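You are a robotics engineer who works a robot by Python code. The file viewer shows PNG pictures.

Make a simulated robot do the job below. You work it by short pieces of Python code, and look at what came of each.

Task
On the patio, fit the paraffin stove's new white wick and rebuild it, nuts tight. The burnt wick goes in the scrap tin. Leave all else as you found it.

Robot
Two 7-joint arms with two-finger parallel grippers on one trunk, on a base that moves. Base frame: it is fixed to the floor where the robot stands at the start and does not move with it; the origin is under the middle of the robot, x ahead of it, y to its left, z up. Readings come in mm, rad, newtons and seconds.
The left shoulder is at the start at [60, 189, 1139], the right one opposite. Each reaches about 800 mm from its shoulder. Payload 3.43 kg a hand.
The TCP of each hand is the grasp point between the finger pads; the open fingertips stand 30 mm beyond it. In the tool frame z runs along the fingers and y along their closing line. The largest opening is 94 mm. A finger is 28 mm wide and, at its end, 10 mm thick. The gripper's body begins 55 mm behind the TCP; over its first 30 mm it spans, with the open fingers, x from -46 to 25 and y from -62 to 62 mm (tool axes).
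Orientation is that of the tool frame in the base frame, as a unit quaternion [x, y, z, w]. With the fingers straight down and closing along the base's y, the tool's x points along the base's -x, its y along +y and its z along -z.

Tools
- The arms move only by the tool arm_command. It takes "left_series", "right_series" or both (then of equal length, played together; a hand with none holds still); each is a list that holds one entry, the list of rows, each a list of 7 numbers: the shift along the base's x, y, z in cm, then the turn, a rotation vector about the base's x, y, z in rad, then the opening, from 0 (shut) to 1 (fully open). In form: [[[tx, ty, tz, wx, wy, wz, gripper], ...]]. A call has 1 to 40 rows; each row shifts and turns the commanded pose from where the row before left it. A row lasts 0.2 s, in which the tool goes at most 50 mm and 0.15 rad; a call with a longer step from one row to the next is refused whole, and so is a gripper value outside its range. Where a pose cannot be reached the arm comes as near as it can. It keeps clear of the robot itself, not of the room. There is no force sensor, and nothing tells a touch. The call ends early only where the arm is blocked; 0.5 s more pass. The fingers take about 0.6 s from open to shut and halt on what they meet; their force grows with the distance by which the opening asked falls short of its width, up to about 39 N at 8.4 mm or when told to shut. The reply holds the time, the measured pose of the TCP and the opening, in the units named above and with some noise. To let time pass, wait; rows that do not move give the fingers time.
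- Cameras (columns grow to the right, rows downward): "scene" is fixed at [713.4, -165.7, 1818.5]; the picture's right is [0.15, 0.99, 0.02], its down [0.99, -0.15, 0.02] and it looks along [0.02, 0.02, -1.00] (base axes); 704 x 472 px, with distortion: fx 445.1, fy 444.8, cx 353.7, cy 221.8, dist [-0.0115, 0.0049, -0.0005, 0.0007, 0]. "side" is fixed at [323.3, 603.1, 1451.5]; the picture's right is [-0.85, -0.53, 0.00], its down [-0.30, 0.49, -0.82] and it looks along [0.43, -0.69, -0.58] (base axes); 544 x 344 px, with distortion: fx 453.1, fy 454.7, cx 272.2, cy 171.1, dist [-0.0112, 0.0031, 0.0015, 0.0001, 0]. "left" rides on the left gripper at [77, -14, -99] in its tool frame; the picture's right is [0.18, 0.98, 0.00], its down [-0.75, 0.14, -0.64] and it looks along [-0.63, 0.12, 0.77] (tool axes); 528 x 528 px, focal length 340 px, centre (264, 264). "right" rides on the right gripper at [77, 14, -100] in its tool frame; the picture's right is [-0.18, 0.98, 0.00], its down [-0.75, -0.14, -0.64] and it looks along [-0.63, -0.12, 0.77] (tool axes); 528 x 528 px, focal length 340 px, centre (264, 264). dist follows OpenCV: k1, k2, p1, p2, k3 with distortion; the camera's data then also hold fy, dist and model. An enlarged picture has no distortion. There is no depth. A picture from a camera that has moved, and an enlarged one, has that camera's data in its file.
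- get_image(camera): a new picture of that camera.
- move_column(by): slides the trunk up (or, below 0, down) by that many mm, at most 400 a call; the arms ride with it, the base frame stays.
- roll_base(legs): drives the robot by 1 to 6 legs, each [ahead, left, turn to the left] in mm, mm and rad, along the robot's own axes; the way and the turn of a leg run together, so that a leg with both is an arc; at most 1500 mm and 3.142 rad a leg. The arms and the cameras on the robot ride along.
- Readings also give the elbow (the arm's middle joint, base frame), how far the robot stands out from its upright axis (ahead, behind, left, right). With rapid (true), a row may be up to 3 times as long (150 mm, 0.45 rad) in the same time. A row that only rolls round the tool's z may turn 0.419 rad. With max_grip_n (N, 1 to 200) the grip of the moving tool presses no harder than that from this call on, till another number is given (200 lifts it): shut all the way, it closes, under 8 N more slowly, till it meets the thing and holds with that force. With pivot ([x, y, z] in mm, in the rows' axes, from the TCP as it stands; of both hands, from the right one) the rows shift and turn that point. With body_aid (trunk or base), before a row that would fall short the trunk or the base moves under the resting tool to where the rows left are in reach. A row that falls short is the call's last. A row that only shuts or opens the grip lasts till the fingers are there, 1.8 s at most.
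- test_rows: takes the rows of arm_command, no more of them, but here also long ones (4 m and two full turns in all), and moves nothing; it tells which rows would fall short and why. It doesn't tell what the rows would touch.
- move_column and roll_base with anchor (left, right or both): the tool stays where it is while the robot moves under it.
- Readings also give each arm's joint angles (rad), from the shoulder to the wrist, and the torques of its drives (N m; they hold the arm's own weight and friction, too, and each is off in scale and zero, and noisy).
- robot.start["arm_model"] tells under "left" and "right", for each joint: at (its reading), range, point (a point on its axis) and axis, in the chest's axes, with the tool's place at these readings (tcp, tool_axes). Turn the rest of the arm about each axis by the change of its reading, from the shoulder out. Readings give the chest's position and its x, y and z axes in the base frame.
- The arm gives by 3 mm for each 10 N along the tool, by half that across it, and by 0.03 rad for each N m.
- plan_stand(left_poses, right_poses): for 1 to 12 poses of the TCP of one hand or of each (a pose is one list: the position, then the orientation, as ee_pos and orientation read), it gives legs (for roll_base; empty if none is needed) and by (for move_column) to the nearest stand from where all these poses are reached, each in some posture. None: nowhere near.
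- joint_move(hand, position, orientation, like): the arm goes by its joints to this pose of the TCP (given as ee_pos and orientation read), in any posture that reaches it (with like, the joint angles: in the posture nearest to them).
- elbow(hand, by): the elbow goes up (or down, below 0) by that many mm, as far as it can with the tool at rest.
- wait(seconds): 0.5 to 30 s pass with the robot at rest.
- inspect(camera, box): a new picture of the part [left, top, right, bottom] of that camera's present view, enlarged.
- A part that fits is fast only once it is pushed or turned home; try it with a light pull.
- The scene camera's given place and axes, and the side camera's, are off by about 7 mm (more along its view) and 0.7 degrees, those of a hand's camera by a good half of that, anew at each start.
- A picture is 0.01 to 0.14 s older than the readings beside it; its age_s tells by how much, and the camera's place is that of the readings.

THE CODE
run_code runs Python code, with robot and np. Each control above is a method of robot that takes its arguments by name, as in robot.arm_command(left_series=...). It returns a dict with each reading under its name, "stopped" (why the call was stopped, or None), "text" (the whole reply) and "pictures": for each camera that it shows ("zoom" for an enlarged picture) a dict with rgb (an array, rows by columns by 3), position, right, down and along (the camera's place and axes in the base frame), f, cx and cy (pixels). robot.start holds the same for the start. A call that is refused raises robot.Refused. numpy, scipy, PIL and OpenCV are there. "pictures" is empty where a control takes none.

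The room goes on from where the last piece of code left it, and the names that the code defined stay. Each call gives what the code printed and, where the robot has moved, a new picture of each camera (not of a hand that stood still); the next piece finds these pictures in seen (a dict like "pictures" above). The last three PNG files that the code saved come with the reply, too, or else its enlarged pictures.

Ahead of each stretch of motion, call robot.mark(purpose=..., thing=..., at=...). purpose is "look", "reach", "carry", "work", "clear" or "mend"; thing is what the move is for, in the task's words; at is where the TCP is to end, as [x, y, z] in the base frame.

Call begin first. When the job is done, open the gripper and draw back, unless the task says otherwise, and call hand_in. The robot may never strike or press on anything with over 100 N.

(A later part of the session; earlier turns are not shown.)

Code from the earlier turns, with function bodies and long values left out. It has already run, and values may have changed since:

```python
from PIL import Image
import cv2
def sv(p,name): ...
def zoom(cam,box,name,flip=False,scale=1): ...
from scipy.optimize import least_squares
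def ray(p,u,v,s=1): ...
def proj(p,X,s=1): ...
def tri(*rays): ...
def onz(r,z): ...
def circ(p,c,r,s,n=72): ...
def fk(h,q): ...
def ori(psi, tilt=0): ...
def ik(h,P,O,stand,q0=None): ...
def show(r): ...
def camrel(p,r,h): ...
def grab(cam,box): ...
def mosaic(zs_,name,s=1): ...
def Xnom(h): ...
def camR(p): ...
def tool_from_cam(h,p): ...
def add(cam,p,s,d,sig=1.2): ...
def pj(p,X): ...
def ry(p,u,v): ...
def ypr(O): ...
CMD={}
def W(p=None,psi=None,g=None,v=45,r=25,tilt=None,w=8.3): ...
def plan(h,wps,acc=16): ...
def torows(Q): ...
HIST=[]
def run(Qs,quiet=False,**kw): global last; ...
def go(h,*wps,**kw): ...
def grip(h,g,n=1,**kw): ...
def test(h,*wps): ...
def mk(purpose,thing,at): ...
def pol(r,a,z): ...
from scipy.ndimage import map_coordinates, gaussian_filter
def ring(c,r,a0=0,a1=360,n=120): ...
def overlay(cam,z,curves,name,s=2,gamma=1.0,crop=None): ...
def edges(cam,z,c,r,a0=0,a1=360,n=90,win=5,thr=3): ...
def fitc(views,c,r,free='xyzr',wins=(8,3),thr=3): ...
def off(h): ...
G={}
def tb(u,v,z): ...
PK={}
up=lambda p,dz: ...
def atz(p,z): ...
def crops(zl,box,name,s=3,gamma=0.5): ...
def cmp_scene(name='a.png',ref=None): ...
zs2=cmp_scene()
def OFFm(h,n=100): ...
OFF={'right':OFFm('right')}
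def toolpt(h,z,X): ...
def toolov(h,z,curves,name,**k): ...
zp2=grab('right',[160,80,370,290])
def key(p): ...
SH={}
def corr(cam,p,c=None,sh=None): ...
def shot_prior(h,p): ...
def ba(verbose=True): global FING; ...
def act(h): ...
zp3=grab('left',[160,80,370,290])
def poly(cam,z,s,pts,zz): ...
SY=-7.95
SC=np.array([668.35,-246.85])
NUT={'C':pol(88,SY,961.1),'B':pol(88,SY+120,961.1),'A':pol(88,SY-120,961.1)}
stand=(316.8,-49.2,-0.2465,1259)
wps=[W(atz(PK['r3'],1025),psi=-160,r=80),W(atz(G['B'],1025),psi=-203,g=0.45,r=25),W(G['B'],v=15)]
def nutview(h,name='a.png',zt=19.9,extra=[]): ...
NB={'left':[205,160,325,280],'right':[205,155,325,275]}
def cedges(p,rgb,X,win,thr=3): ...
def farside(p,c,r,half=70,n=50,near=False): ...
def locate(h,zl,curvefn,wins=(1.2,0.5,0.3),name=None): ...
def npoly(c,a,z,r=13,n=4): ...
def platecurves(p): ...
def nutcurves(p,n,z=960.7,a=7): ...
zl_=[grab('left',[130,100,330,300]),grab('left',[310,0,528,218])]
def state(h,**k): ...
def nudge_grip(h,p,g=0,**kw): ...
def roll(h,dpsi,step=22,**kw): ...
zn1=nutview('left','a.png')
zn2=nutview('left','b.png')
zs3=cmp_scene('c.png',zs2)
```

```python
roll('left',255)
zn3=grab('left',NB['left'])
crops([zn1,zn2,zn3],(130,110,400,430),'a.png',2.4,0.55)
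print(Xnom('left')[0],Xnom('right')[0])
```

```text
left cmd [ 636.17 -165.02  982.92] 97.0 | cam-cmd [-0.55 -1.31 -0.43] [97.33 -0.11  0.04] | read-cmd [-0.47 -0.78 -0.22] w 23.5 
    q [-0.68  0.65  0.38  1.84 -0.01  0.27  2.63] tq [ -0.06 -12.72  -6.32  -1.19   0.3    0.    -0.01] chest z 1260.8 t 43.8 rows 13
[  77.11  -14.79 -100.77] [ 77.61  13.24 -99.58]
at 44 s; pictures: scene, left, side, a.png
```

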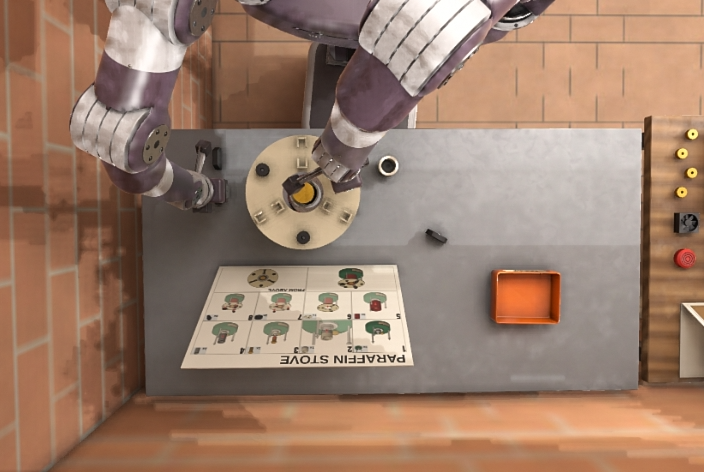

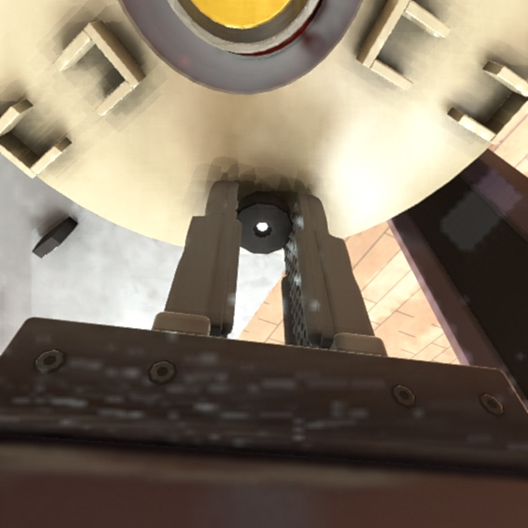

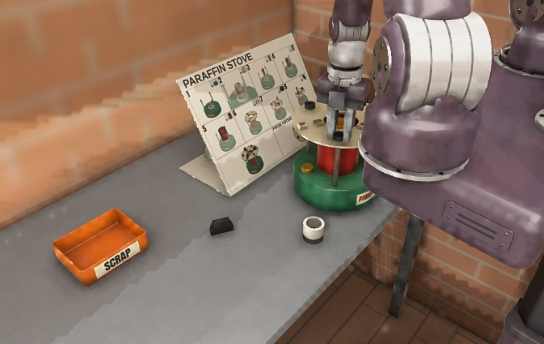

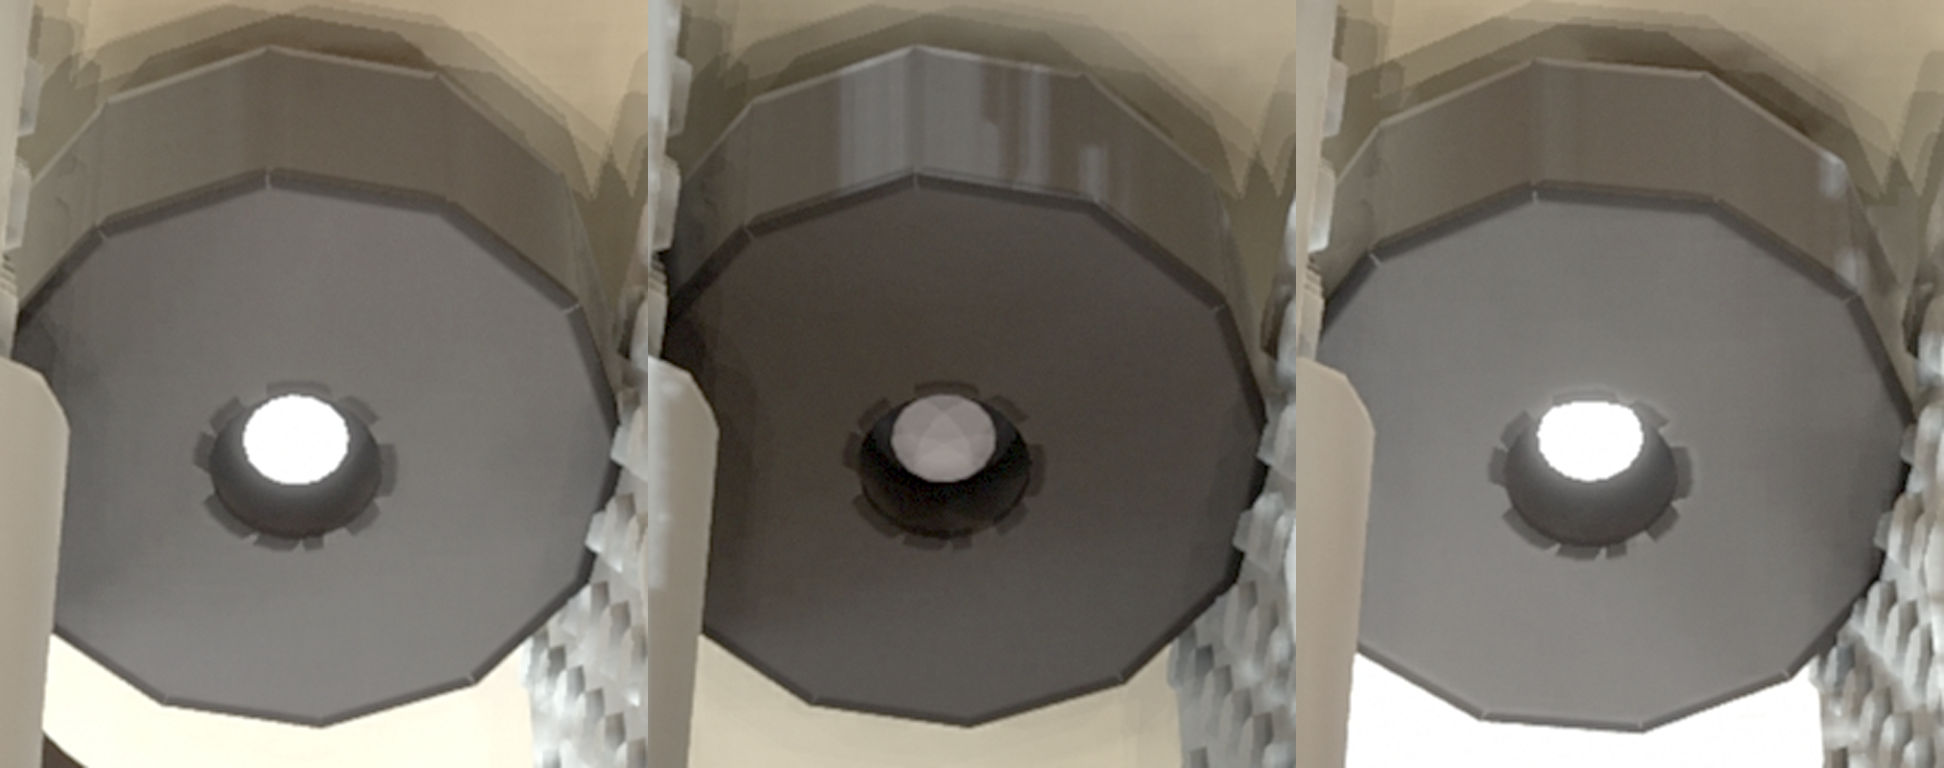

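```python
go('left',W(up(G['B'],3),v=2))
zn4=grab('left',NB['left'])
crops([zn1,zn3,zn4],(130,110,400,430),'a.png',2.4,0.55)
```

```text
left cmd [ 636.17 -165.02  985.92] 97.0 | cam-cmd [-0.57 -1.21 -3.47] [97.25 -0.15  0.05] | read-cmd [-0.37 -0.78 -3.22] w 23.5 
    q [-0.68  0.65  0.38  1.84 -0.01  0.27  2.63] tq [  0.8  -16.54  -7.89  -1.4    0.08   0.34   0.02] chest z 1260.9 t 44.3 rows 2
at 44 s; pictures: scene, side, a.png
```

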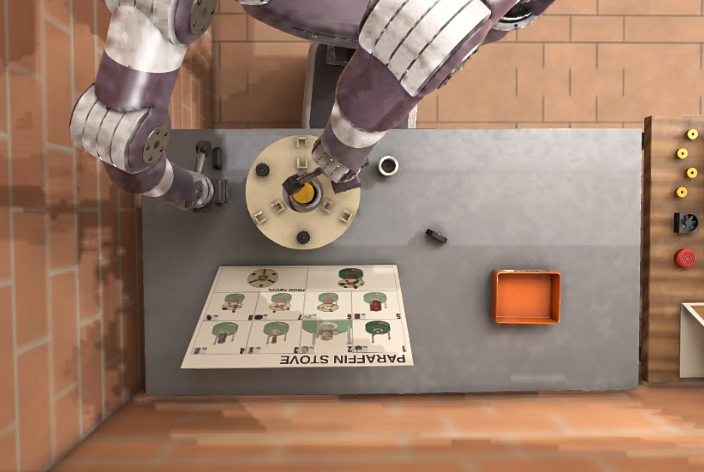

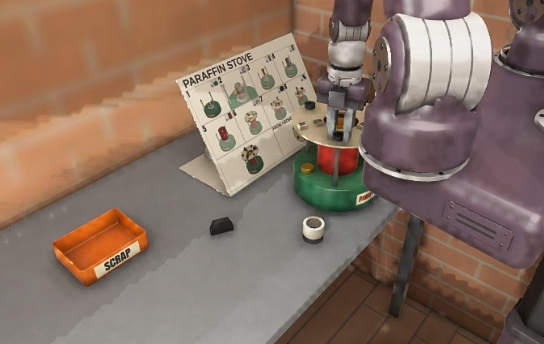

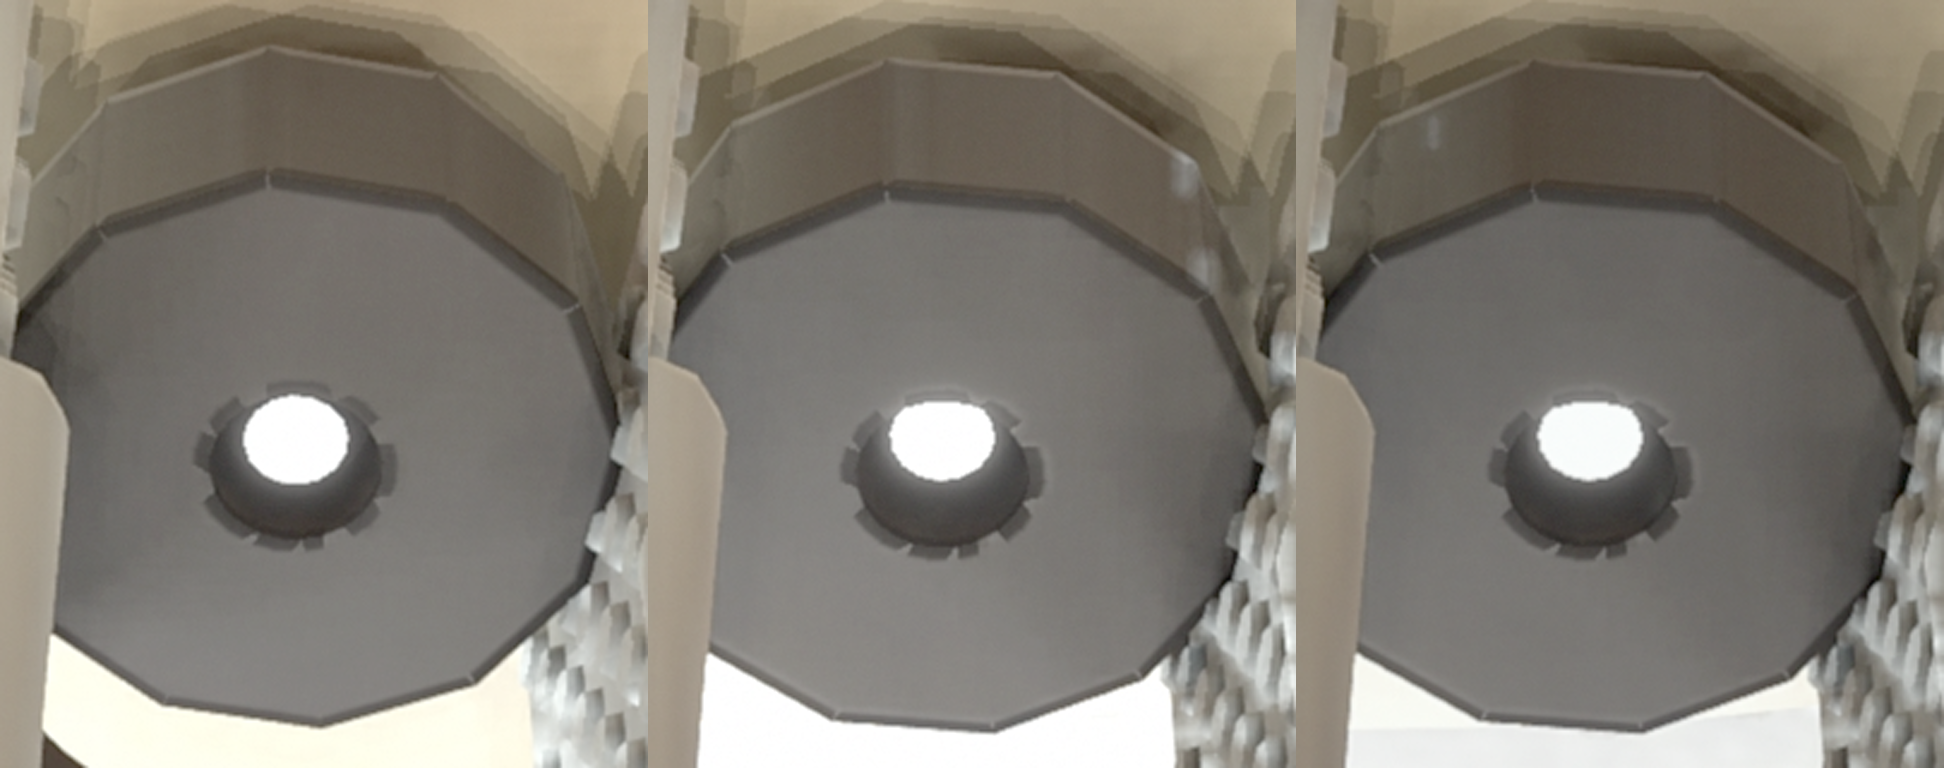

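```python
def ramp(a,step=22):
    s=np.sign(a); a=abs(a)
    if a<=3*step: n=int(np.ceil(a/(step/2))); d=[a/n]*n
    else:
        e=[step*.35,step*.7]; n=int(np.ceil((a-2*sum(e))/step)); d=e+[(a-2*sum(e))/n]*n+e[::-1]
    return s*np.cumsum(d)
def rollQ(s,to,step=22):
    out=[]
    for x in ramp(to-s[3],step): t=s.copy(); t[3]=s[3]+x; out.append(t)
    return out
def setq(s,p=None,g=None):
    t=s.copy()
    if p is not None: t[:3]=p
    if g is not None: t[5]=g
    return t
def stroke(h,p,psi0,psi1,bias,go_=0.42,step=22):
    Q=[state(h)]
    Q.append(setq(Q[-1],g=go_)); Q.append(setq(Q[-1],p=p))
    Q+=rollQ(Q[-1],psi0,23.8); Q.append(setq(Q[-1],g=0))
    run({h:np.array(Q)},quiet=True)
    za_=grab(h,NB[h])
    Q=[state(h)]
    if bias: Q.append(setq(Q[-1],p=up(p,bias)))
    Q+=rollQ(Q[-1],psi1,step)
    run({h:np.array(Q)})
    return za_,grab(h,NB[h])
a1,a2=stroke('left',up(G['B'],0.3),-197.5,114,2.5)
crops([zn4,a1,a2],(130,110,400,430),'a.png',2.4,0.55)
```

```text
left cmd [ 636.17 -165.02  985.72] 114.0 | cam-cmd [-1.78  0.29 -2.9 ] [114.22  -0.2   -0.05] | read-cmd [-0.27 -0.48 -2.62] w 24.8 
    q [-0.68  0.6   0.48  1.78 -0.    0.29  2.92] tq [  0.14 -16.52  -9.79  -4.19   0.    -0.55   0.12] chest z 1261.7 t 53.0 rows 18
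at 53 s; pictures: scene, left, side, a.png
```

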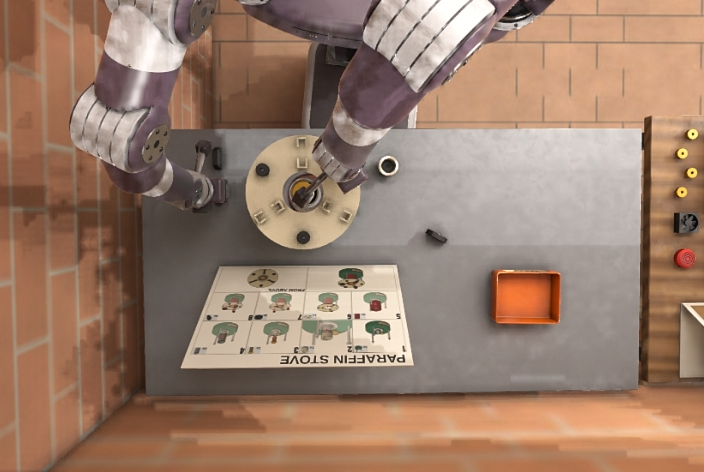

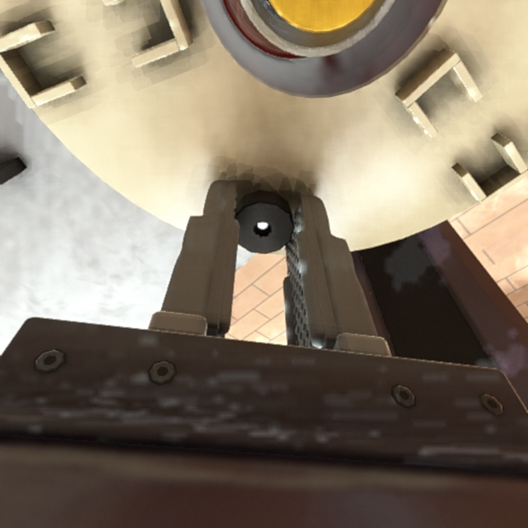

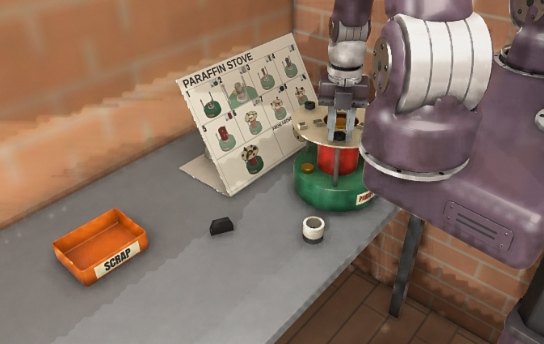

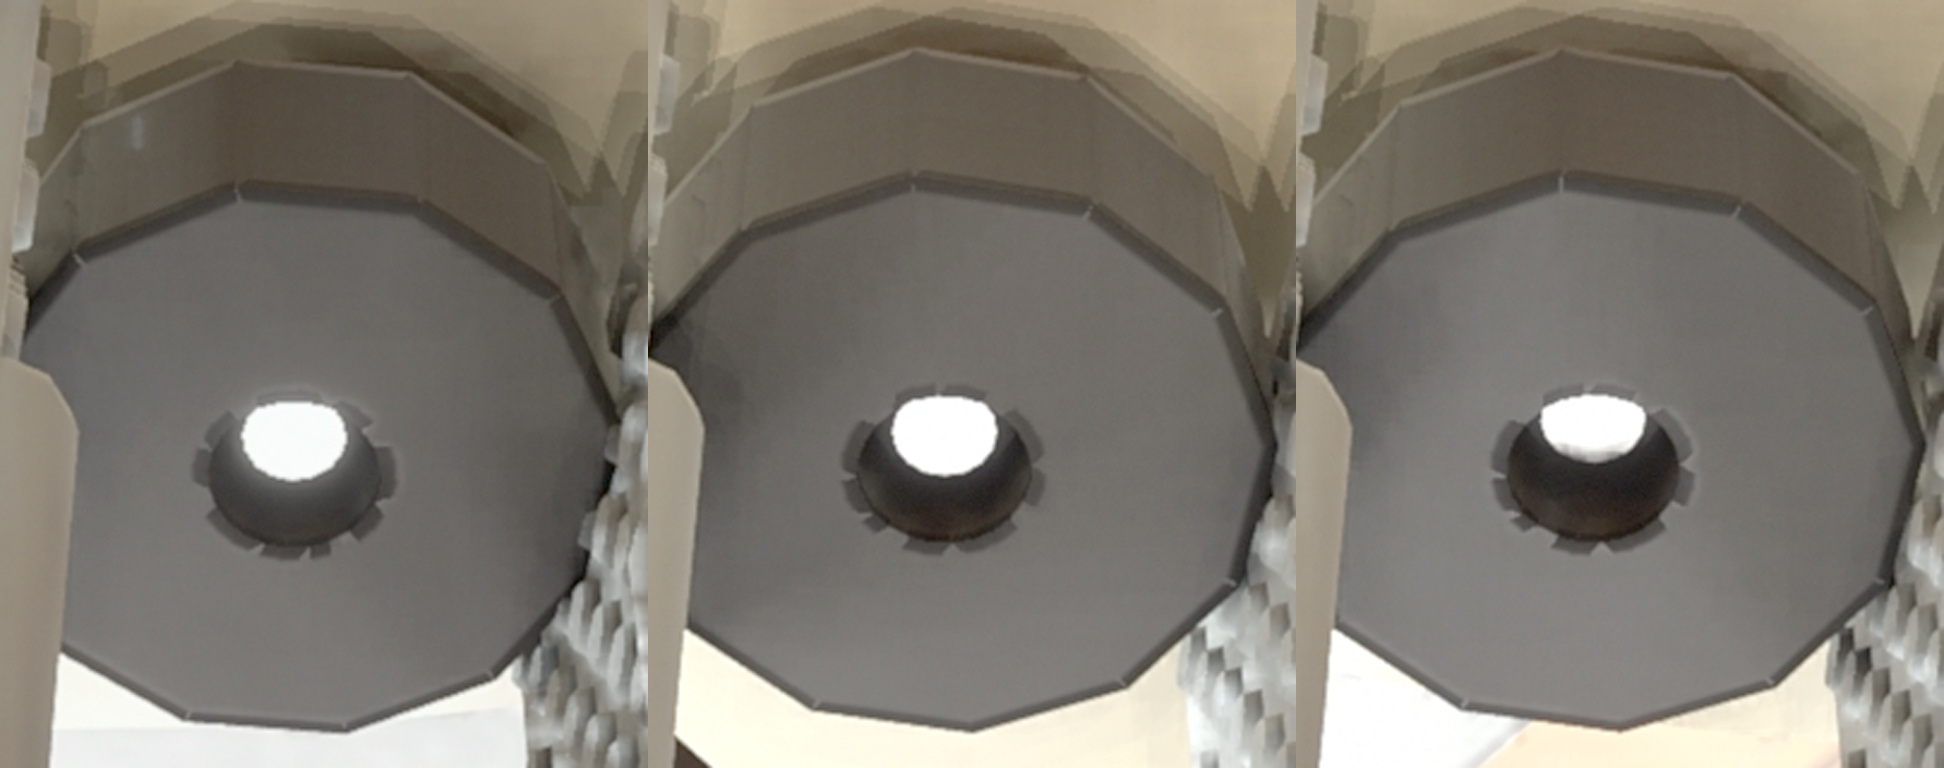

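```python
a0=a2
a1,a2=stroke('left',up(G['B'],1.3),-216,114,2.7)
crops([a0,a1,a2],(130,110,400,430),'a.png',2.4,0.55)
```

```text
left cmd [ 636.17 -165.02  986.92] 114.0 | cam-cmd [-0.8  -1.2  -3.07] [114.33  -0.02   0.08] | read-cmd [-1.07 -1.98 -3.22] w 23.3 
    q [-0.68  0.56  0.55  1.73  0.01  0.3   2.92] tq [  0.95 -15.5   -9.34  -3.99  -0.08  -0.48   0.07] chest z 1261.7 t 61.7 rows 18
at 62 s; pictures: scene, side, a.png
```

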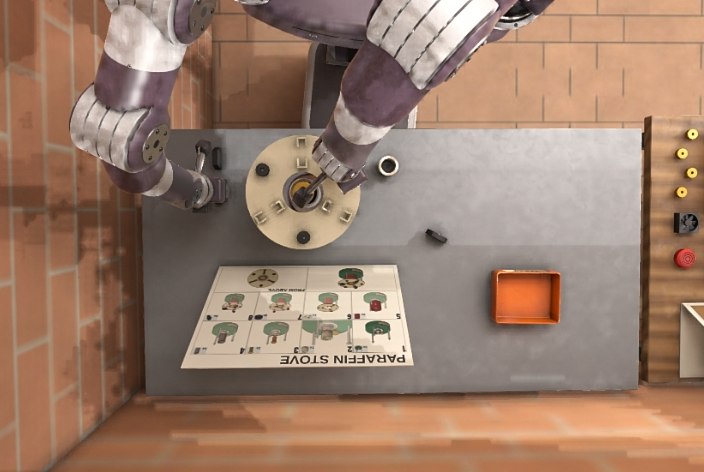

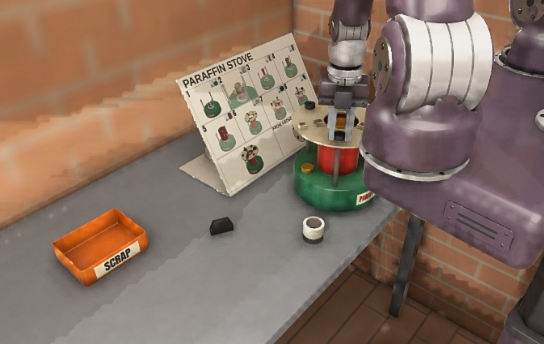

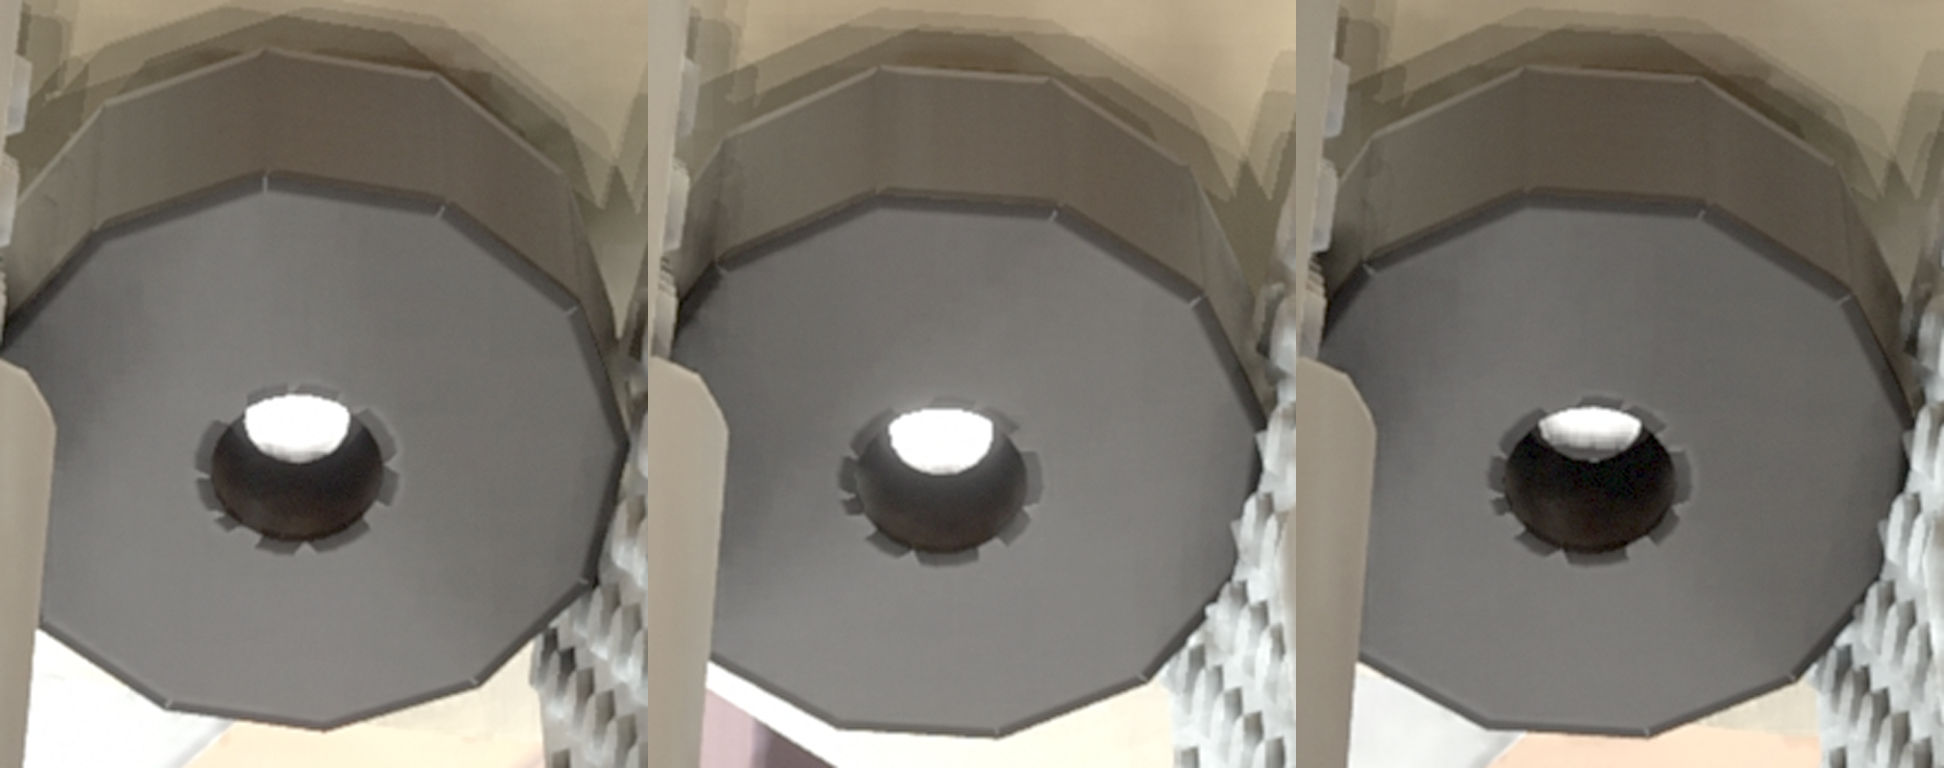

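```python
a0=a2
a1,a2=stroke('left',up(G['B'],2.4),-201,114,2.7)
crops([a0,a1,a2],(130,110,400,430),'a.png',2.4,0.55)
zn_=zoom('side',[320,105,365,150],'b.png',False,1.5)
```

```text
left cmd [ 636.17 -165.02  988.02] 114.0 | cam-cmd [ 0.8  -0.26 -3.3 ] [114.27  -0.03   0.07] | read-cmd [-1.57  0.12 -2.22] w 23.3 
    q [-0.68  0.53  0.58  1.71  0.01  0.32  2.92] tq [ -0.43 -15.6   -9.24  -4.03  -0.02  -0.81   0.12] chest z 1261.7 t 70.4 rows 18
at 70 s; pictures: scene, side, a.png, b.png
```

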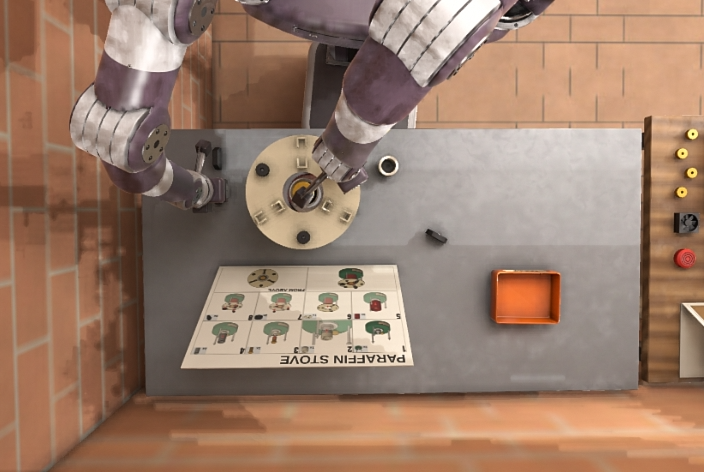

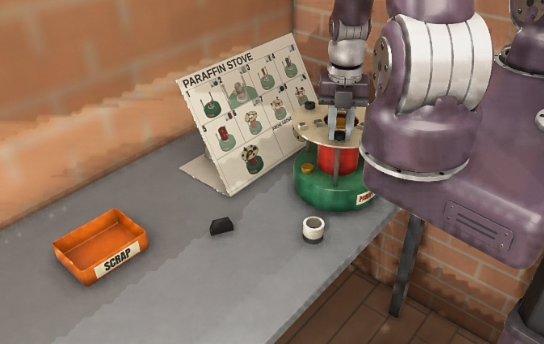

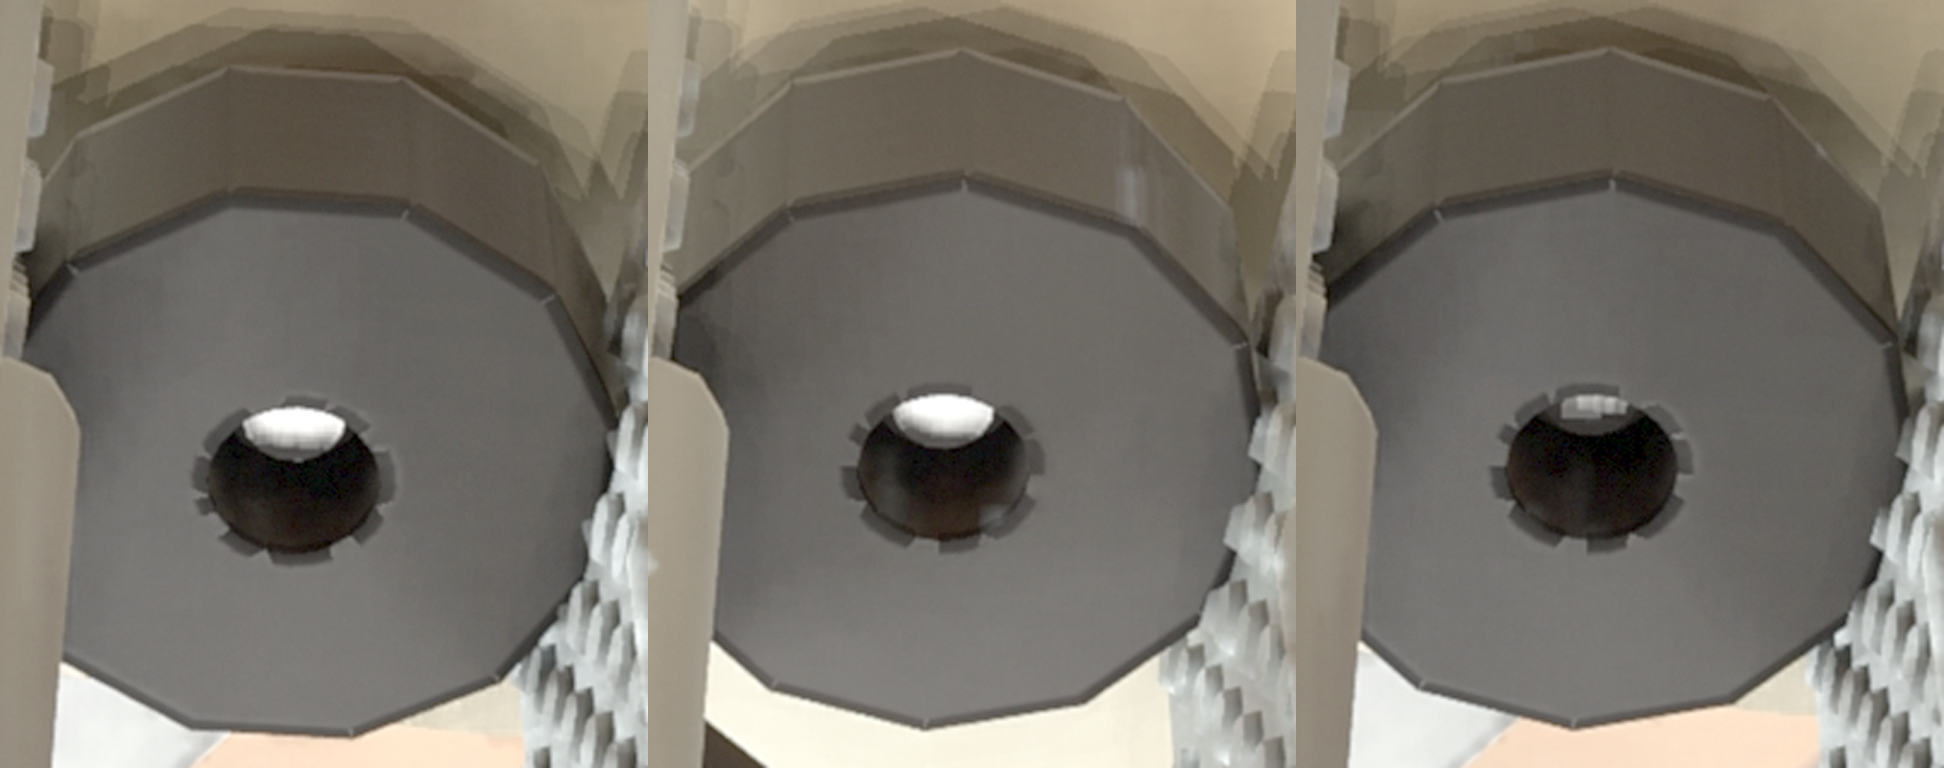

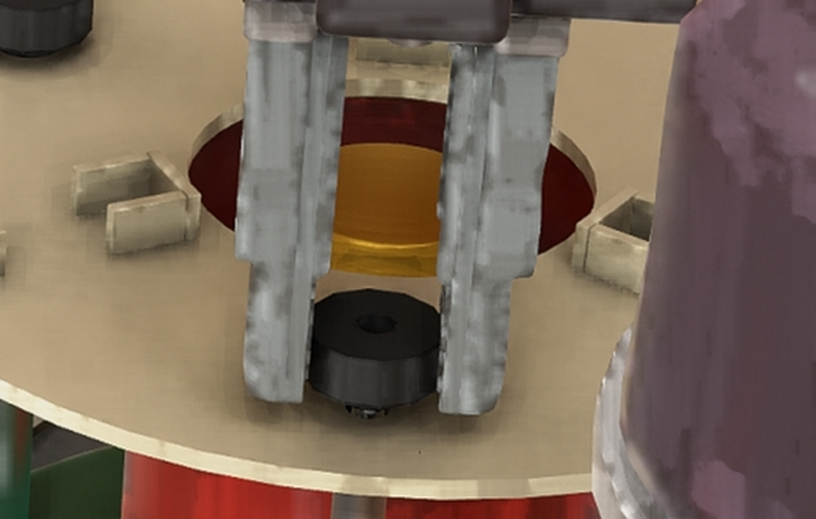

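```python
def zoff(h):
    x=[x for x in HIST if x[0]==h][-1]
    return (tool_from_cam(h,x[3])[0][2]+x[2][h+'_ee_pos'][2])/2-x[1]['p'][2]
pics=[a2]; nB=4
for k in range(3):
    a1,a2=stroke('left',up(G['B'],3.4+k*1.0),-201,114,2.7); pics.append(a2); nB+=1
    print(nB,'zoff',zoff('left'))
    if zoff('left')>-2.1: break
crops(pics,(130,110,400,430),'a.png',1.8,0.55)
zn_=zoom('side',[320,105,365,150],'b.png',False,1.5)
```

```text
left cmd [ 636.17 -165.02  989.02] 114.0 | cam-cmd [-0.84 -0.71 -1.88] [114.39  -0.04   0.01] | read-cmd [-0.67 -1.38 -1.52] w 23.3 
    q [-0.68  0.51  0.62  1.69  0.    0.33  2.92] tq [ -0.27 -12.83  -7.62  -2.56   0.23   0.05   0.05] chest z 1261.7 t 79.4 rows 18
5 zoff -1.698454554986597
at 79 s; pictures: scene, side, a.png, b.png
```

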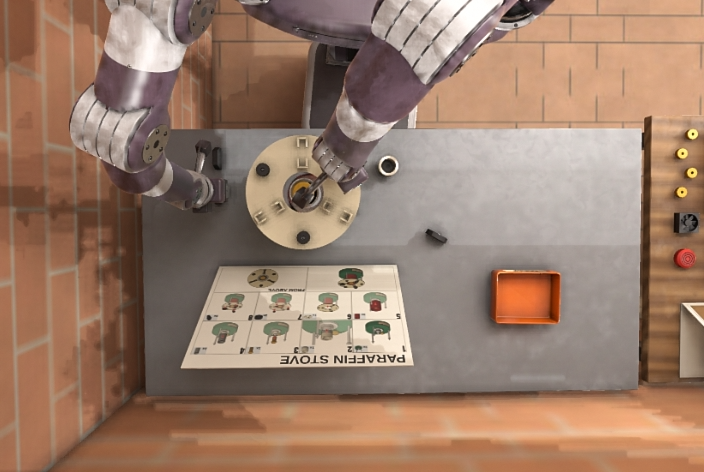

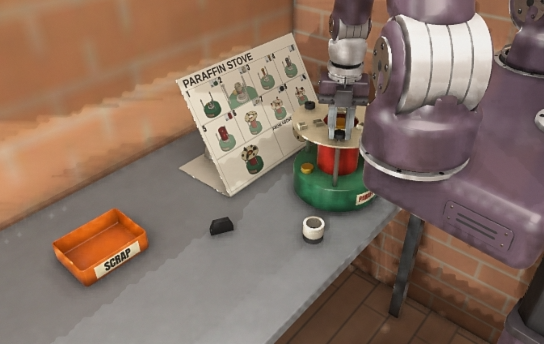

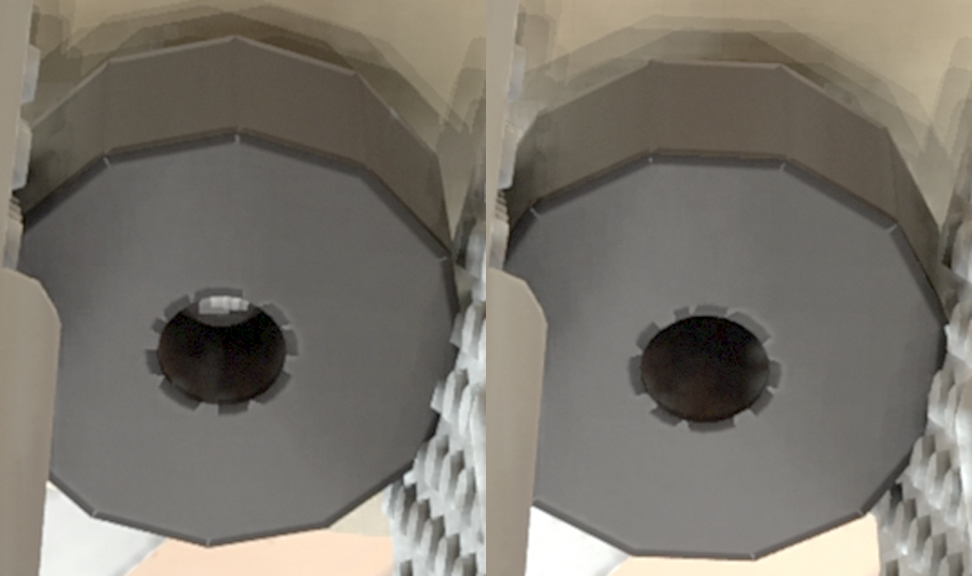

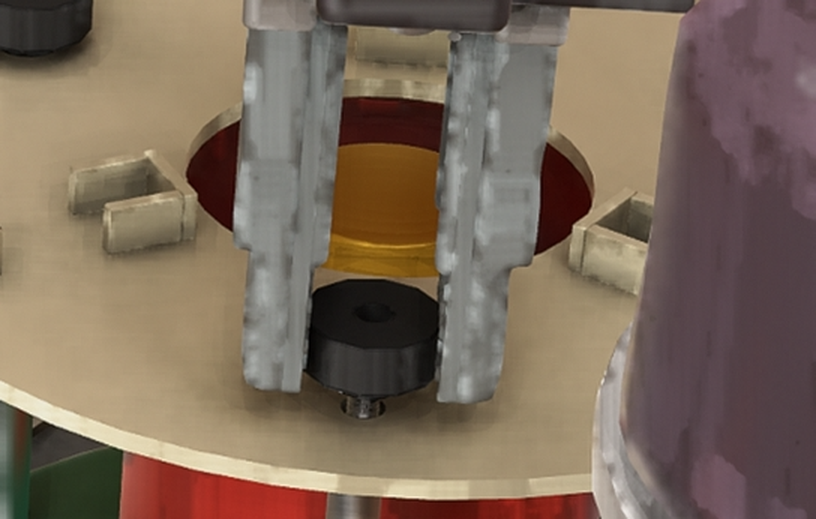

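```python
def track(ref,cur,pts,w=22):
    a=cv2.cvtColor(ref['rgb'],cv2.COLOR_RGB2GRAY).astype(np.float32); b=cv2.cvtColor(cur['rgb'],cv2.COLOR_RGB2GRAY).astype(np.float32); out=[]
    for u,v in pts:
        u=int(round(u));v=int(round(v))
        T=a[v-w:v+w,u-w:u+w]; S=b[v-w-14:v+w+14,u-w-14:u+w+14]
        m=cv2.matchTemplate(S,T,cv2.TM_CCOEFF_NORMED); j,i=np.unravel_index(m.argmax(),m.shape)
        if 0<i<28 and 0<j<28:
            dx=(m[j,i-1]-m[j,i+1])/(2*(m[j,i-1]-2*m[j,i]+m[j,i+1])); dy=(m[j-1,i]-m[j+1,i])/(2*(m[j-1,i]-2*m[j,i]+m[j+1,i]))
            out.append((i-14+dx,j-14+dy,m.max()))
        else: out.append((0,0,0))
    return np.array(out)
SC0=SC.copy(); SY0=SY
def stove_shift(ref=None,cur=None,P=None):
    ref=zs3 if ref is None else ref; cur=grab('scene',[235,125,415,255]) if cur is None else cur
    p=corr('scene',ref)
    if P is None:
        P=np.array([np.r_[SC0+r*np.array([np.cos(np.radians(SY0+a)),np.sin(np.radians(SY0+a))]),955] for a in(180,60,-60) for r in(52,98)])
    uv=pj(p,P); d=track(ref,cur,uv); ok=d[:,2]>0.85
    D=np.array([onz(ry(p,*(u+e[:2])),X[2])[:2]-X[:2] for u,e,X in zip(uv,d,P)])
    rel=P[:,:2]-SC0; A=np.zeros((len(P),2,3)); A[:,0,0]=1;A[:,1,1]=1;A[:,0,2]=-rel[:,1];A[:,1,2]=rel[:,0]
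    x=np.linalg.lstsq(A[ok].reshape(-1,3),D[ok].ravel(),rcond=None)[0]
    print('stove shift',x[:2],'deg',np.degrees(x[2]).round(2),'q',d[:,2],'res',np.abs(A[ok].reshape(-1,3)@x-D[ok].ravel()).max().round(2))
    return x
def setstove(x):
    global SC,SY,NUT
    SC=SC0+x[:2]; SY=SY0+np.degrees(x[2]); NUT={'C':pol(88,SY,961.1),'B':pol(88,SY+120,961.1),'A':pol(88,SY-120,961.1)}
x=stove_shift(); setstove(x); print(NUT)
crops([a1,a2],(130,110,400,430),'a.png',1.5,0.55)
```

```text
stove shift [0.   0.33] deg -0.15 q [0.95 0.95 0.95 0.95 0.94 0.91] res 0.09
{'C': array([ 755.47, -258.92,  961.1 ]), 'B': array([ 635.53, -164.87,  961.1 ]), 'A': array([ 614.05, -315.77,  961.1 ])}
at 79 s; pictures: a.png
```

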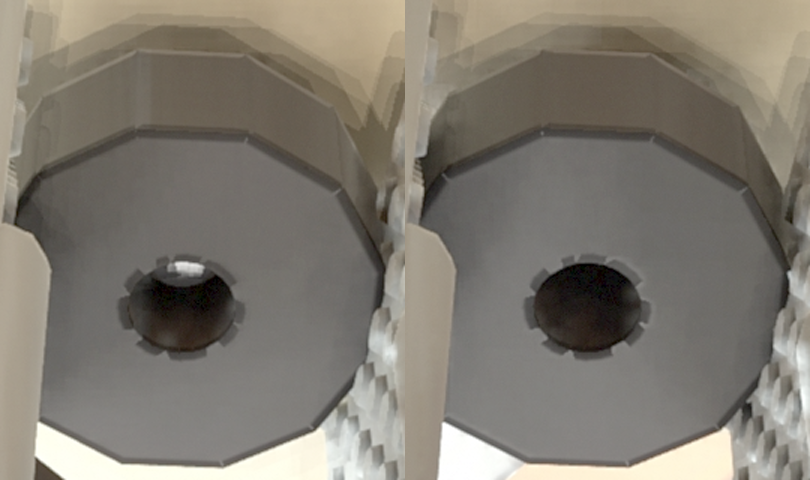

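```python
FREE={'B':dict(CMD['left'])}
PK['B']=tb(170,655,0)
mk('carry','nut (near left)',atz(PK['B'],795))
go('left',W(up(CMD['left']['p'],24),v=5))
zn_=zoom('side',[320,105,365,150],'b.png',False,1.5)
zh=grab('left',NB['left'])
overlay('side',zn_,[[atz(NUT['B'],z) for z in (947.2,959.2)]],'b.png',s=2,gamma=0.6)
crops([a2,zh],(100,0,430,430),'a.png',1.8,0.55)
```

```text
left cmd [ 636.17 -165.02 1013.02] 114.0 | cam-cmd [-1.78 -0.2  -0.26] [114.24  -0.01   0.1 ] | read-cmd [ 0.33 -0.48 -1.62] w 23.3 
    q [-0.68  0.45  0.59  1.72  0.    0.38  2.92] tq [  0.05 -12.67  -7.98  -2.45   0.09   0.06   0.08] chest z 1261.7 t 80.8 rows 5
at 81 s; pictures: scene, left, side, b.png, a.png
```

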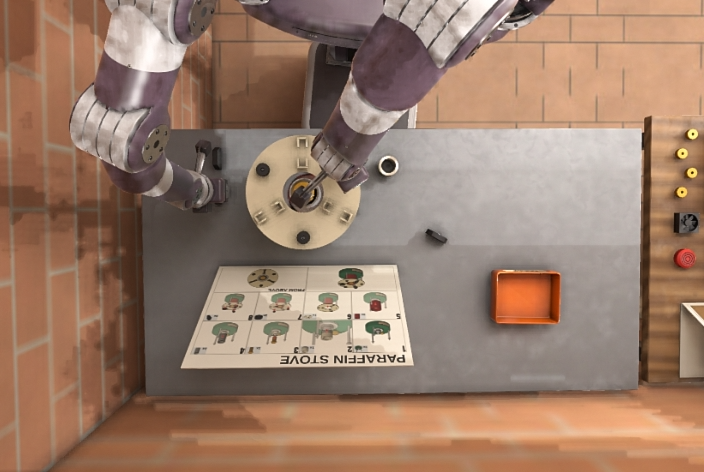

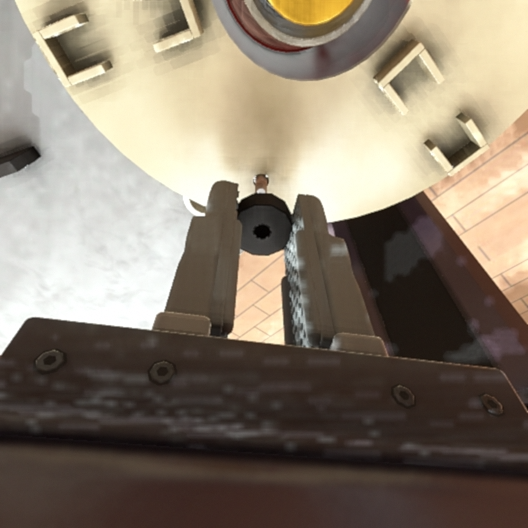

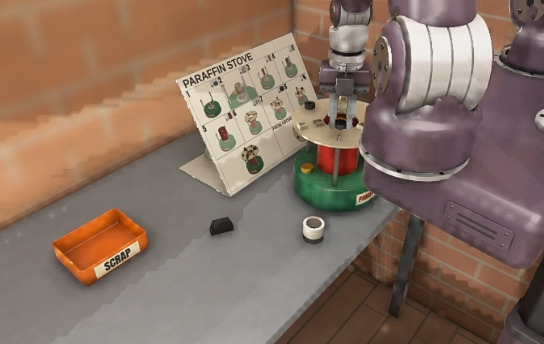

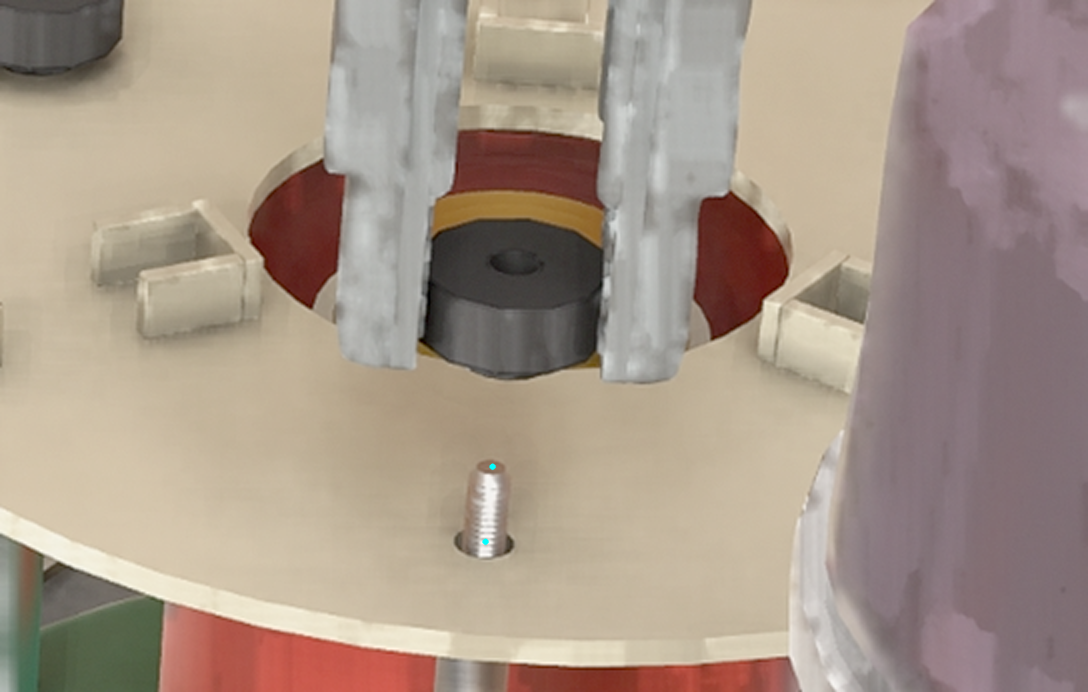

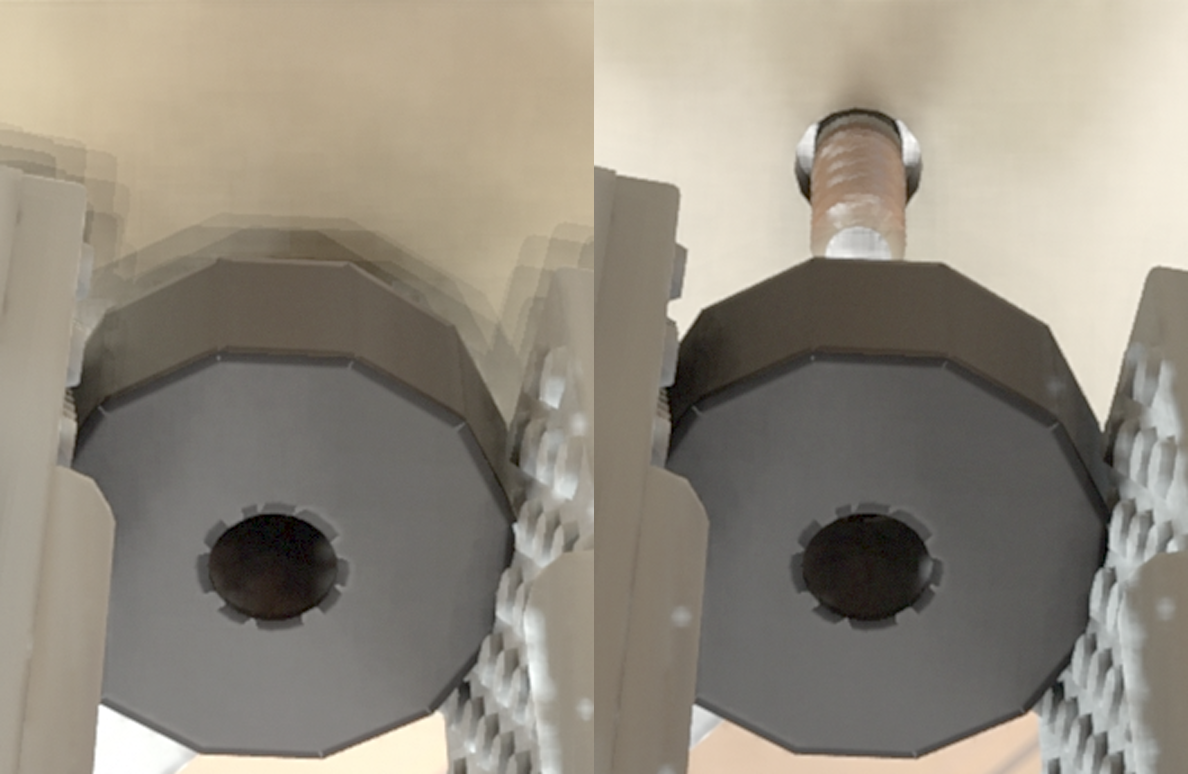

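```python
PK['B']=atz(PK['B'],795.1)
go('left',W(atz(PK['B'],1013),r=70),W(up(PK['B'],15),r=0),W(PK['B'],v=6))
zh=grab('left',NB['left'])
mk('clear','nut (near left)',PK['B'])
grip('left',0.45)
zh2=grab('left',NB['left']); PKV={'B':zh2,'r3':zp3,'r2':zp2}
crops([zh,zh2],(100,50,430,450),'b.png',1.5,0.55)
ba(False)
OFF['right']=np.array([0.8,-0.5,-2.0])
G['C']=atz(NUT['C'],981)-OFF['right']
wps=[W(atz(PK['r2'],900),psi=-12,r=0),W(atz(PK['r2'],1020),psi=-60,r=60),W(atz(G['C'],1020),psi=-165.5,g=0.45,r=20),W(G['C'],v=15)]
print(test('right',*wps))
mk('reach','nut (far)',G['C'])
go('right',*wps)
zl_=[grab('right',[170,100,370,300]),grab('right',[160,200,340,380])]
zn0=nutview('right')
```

```text
left cmd [719.81   2.49 795.1 ] 114.0 | cam-cmd [-0.15  0.18 -2.46] [114.18   0.07   0.01] | read-cmd [-0.21  0.31 -1.9 ] w 23.3 
    q [-0.13  1.06  0.74  1.33  0.04 -0.    2.33] tq [  0.13 -14.72  -5.72  -0.19   0.08  -0.06   0.11] chest z 1263.5 t 83.8 rows 13
left cmd [719.81   2.49 795.1 ] 114.0 | cam-cmd [-0.16 -0.29 -2.34] [114.18   0.04   0.04] | read-cmd [-1.31  0.11 -0.6 ] w 42.3 
    q [-0.13  1.07  0.74  1.34  0.04 -0.    2.33] tq [ -0.24 -14.24  -5.21  -0.49   0.14  -0.02   0.1 ] chest z 1263.5 t 84.6 rows 1
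every row is in reach
right cmd [ 754.67 -258.42  983.  ] -165.5 | cam-cmd [ 0.72 -3.09 -4.08] [-165.31   -0.21    0.08] | read-cmd [ 1.33 -0.38 -2.2 ] w 42.5 
    q [-0.22  0.77  0.39  1.5  -0.01  0.48  2.86] tq [  0.23 -13.53  -8.42  -3.05  -0.03  -0.06   0.02] chest z 1263.5 t 90.2 rows 25
at 90 s; pictures: scene, right, left, side, b.png, a.png
```

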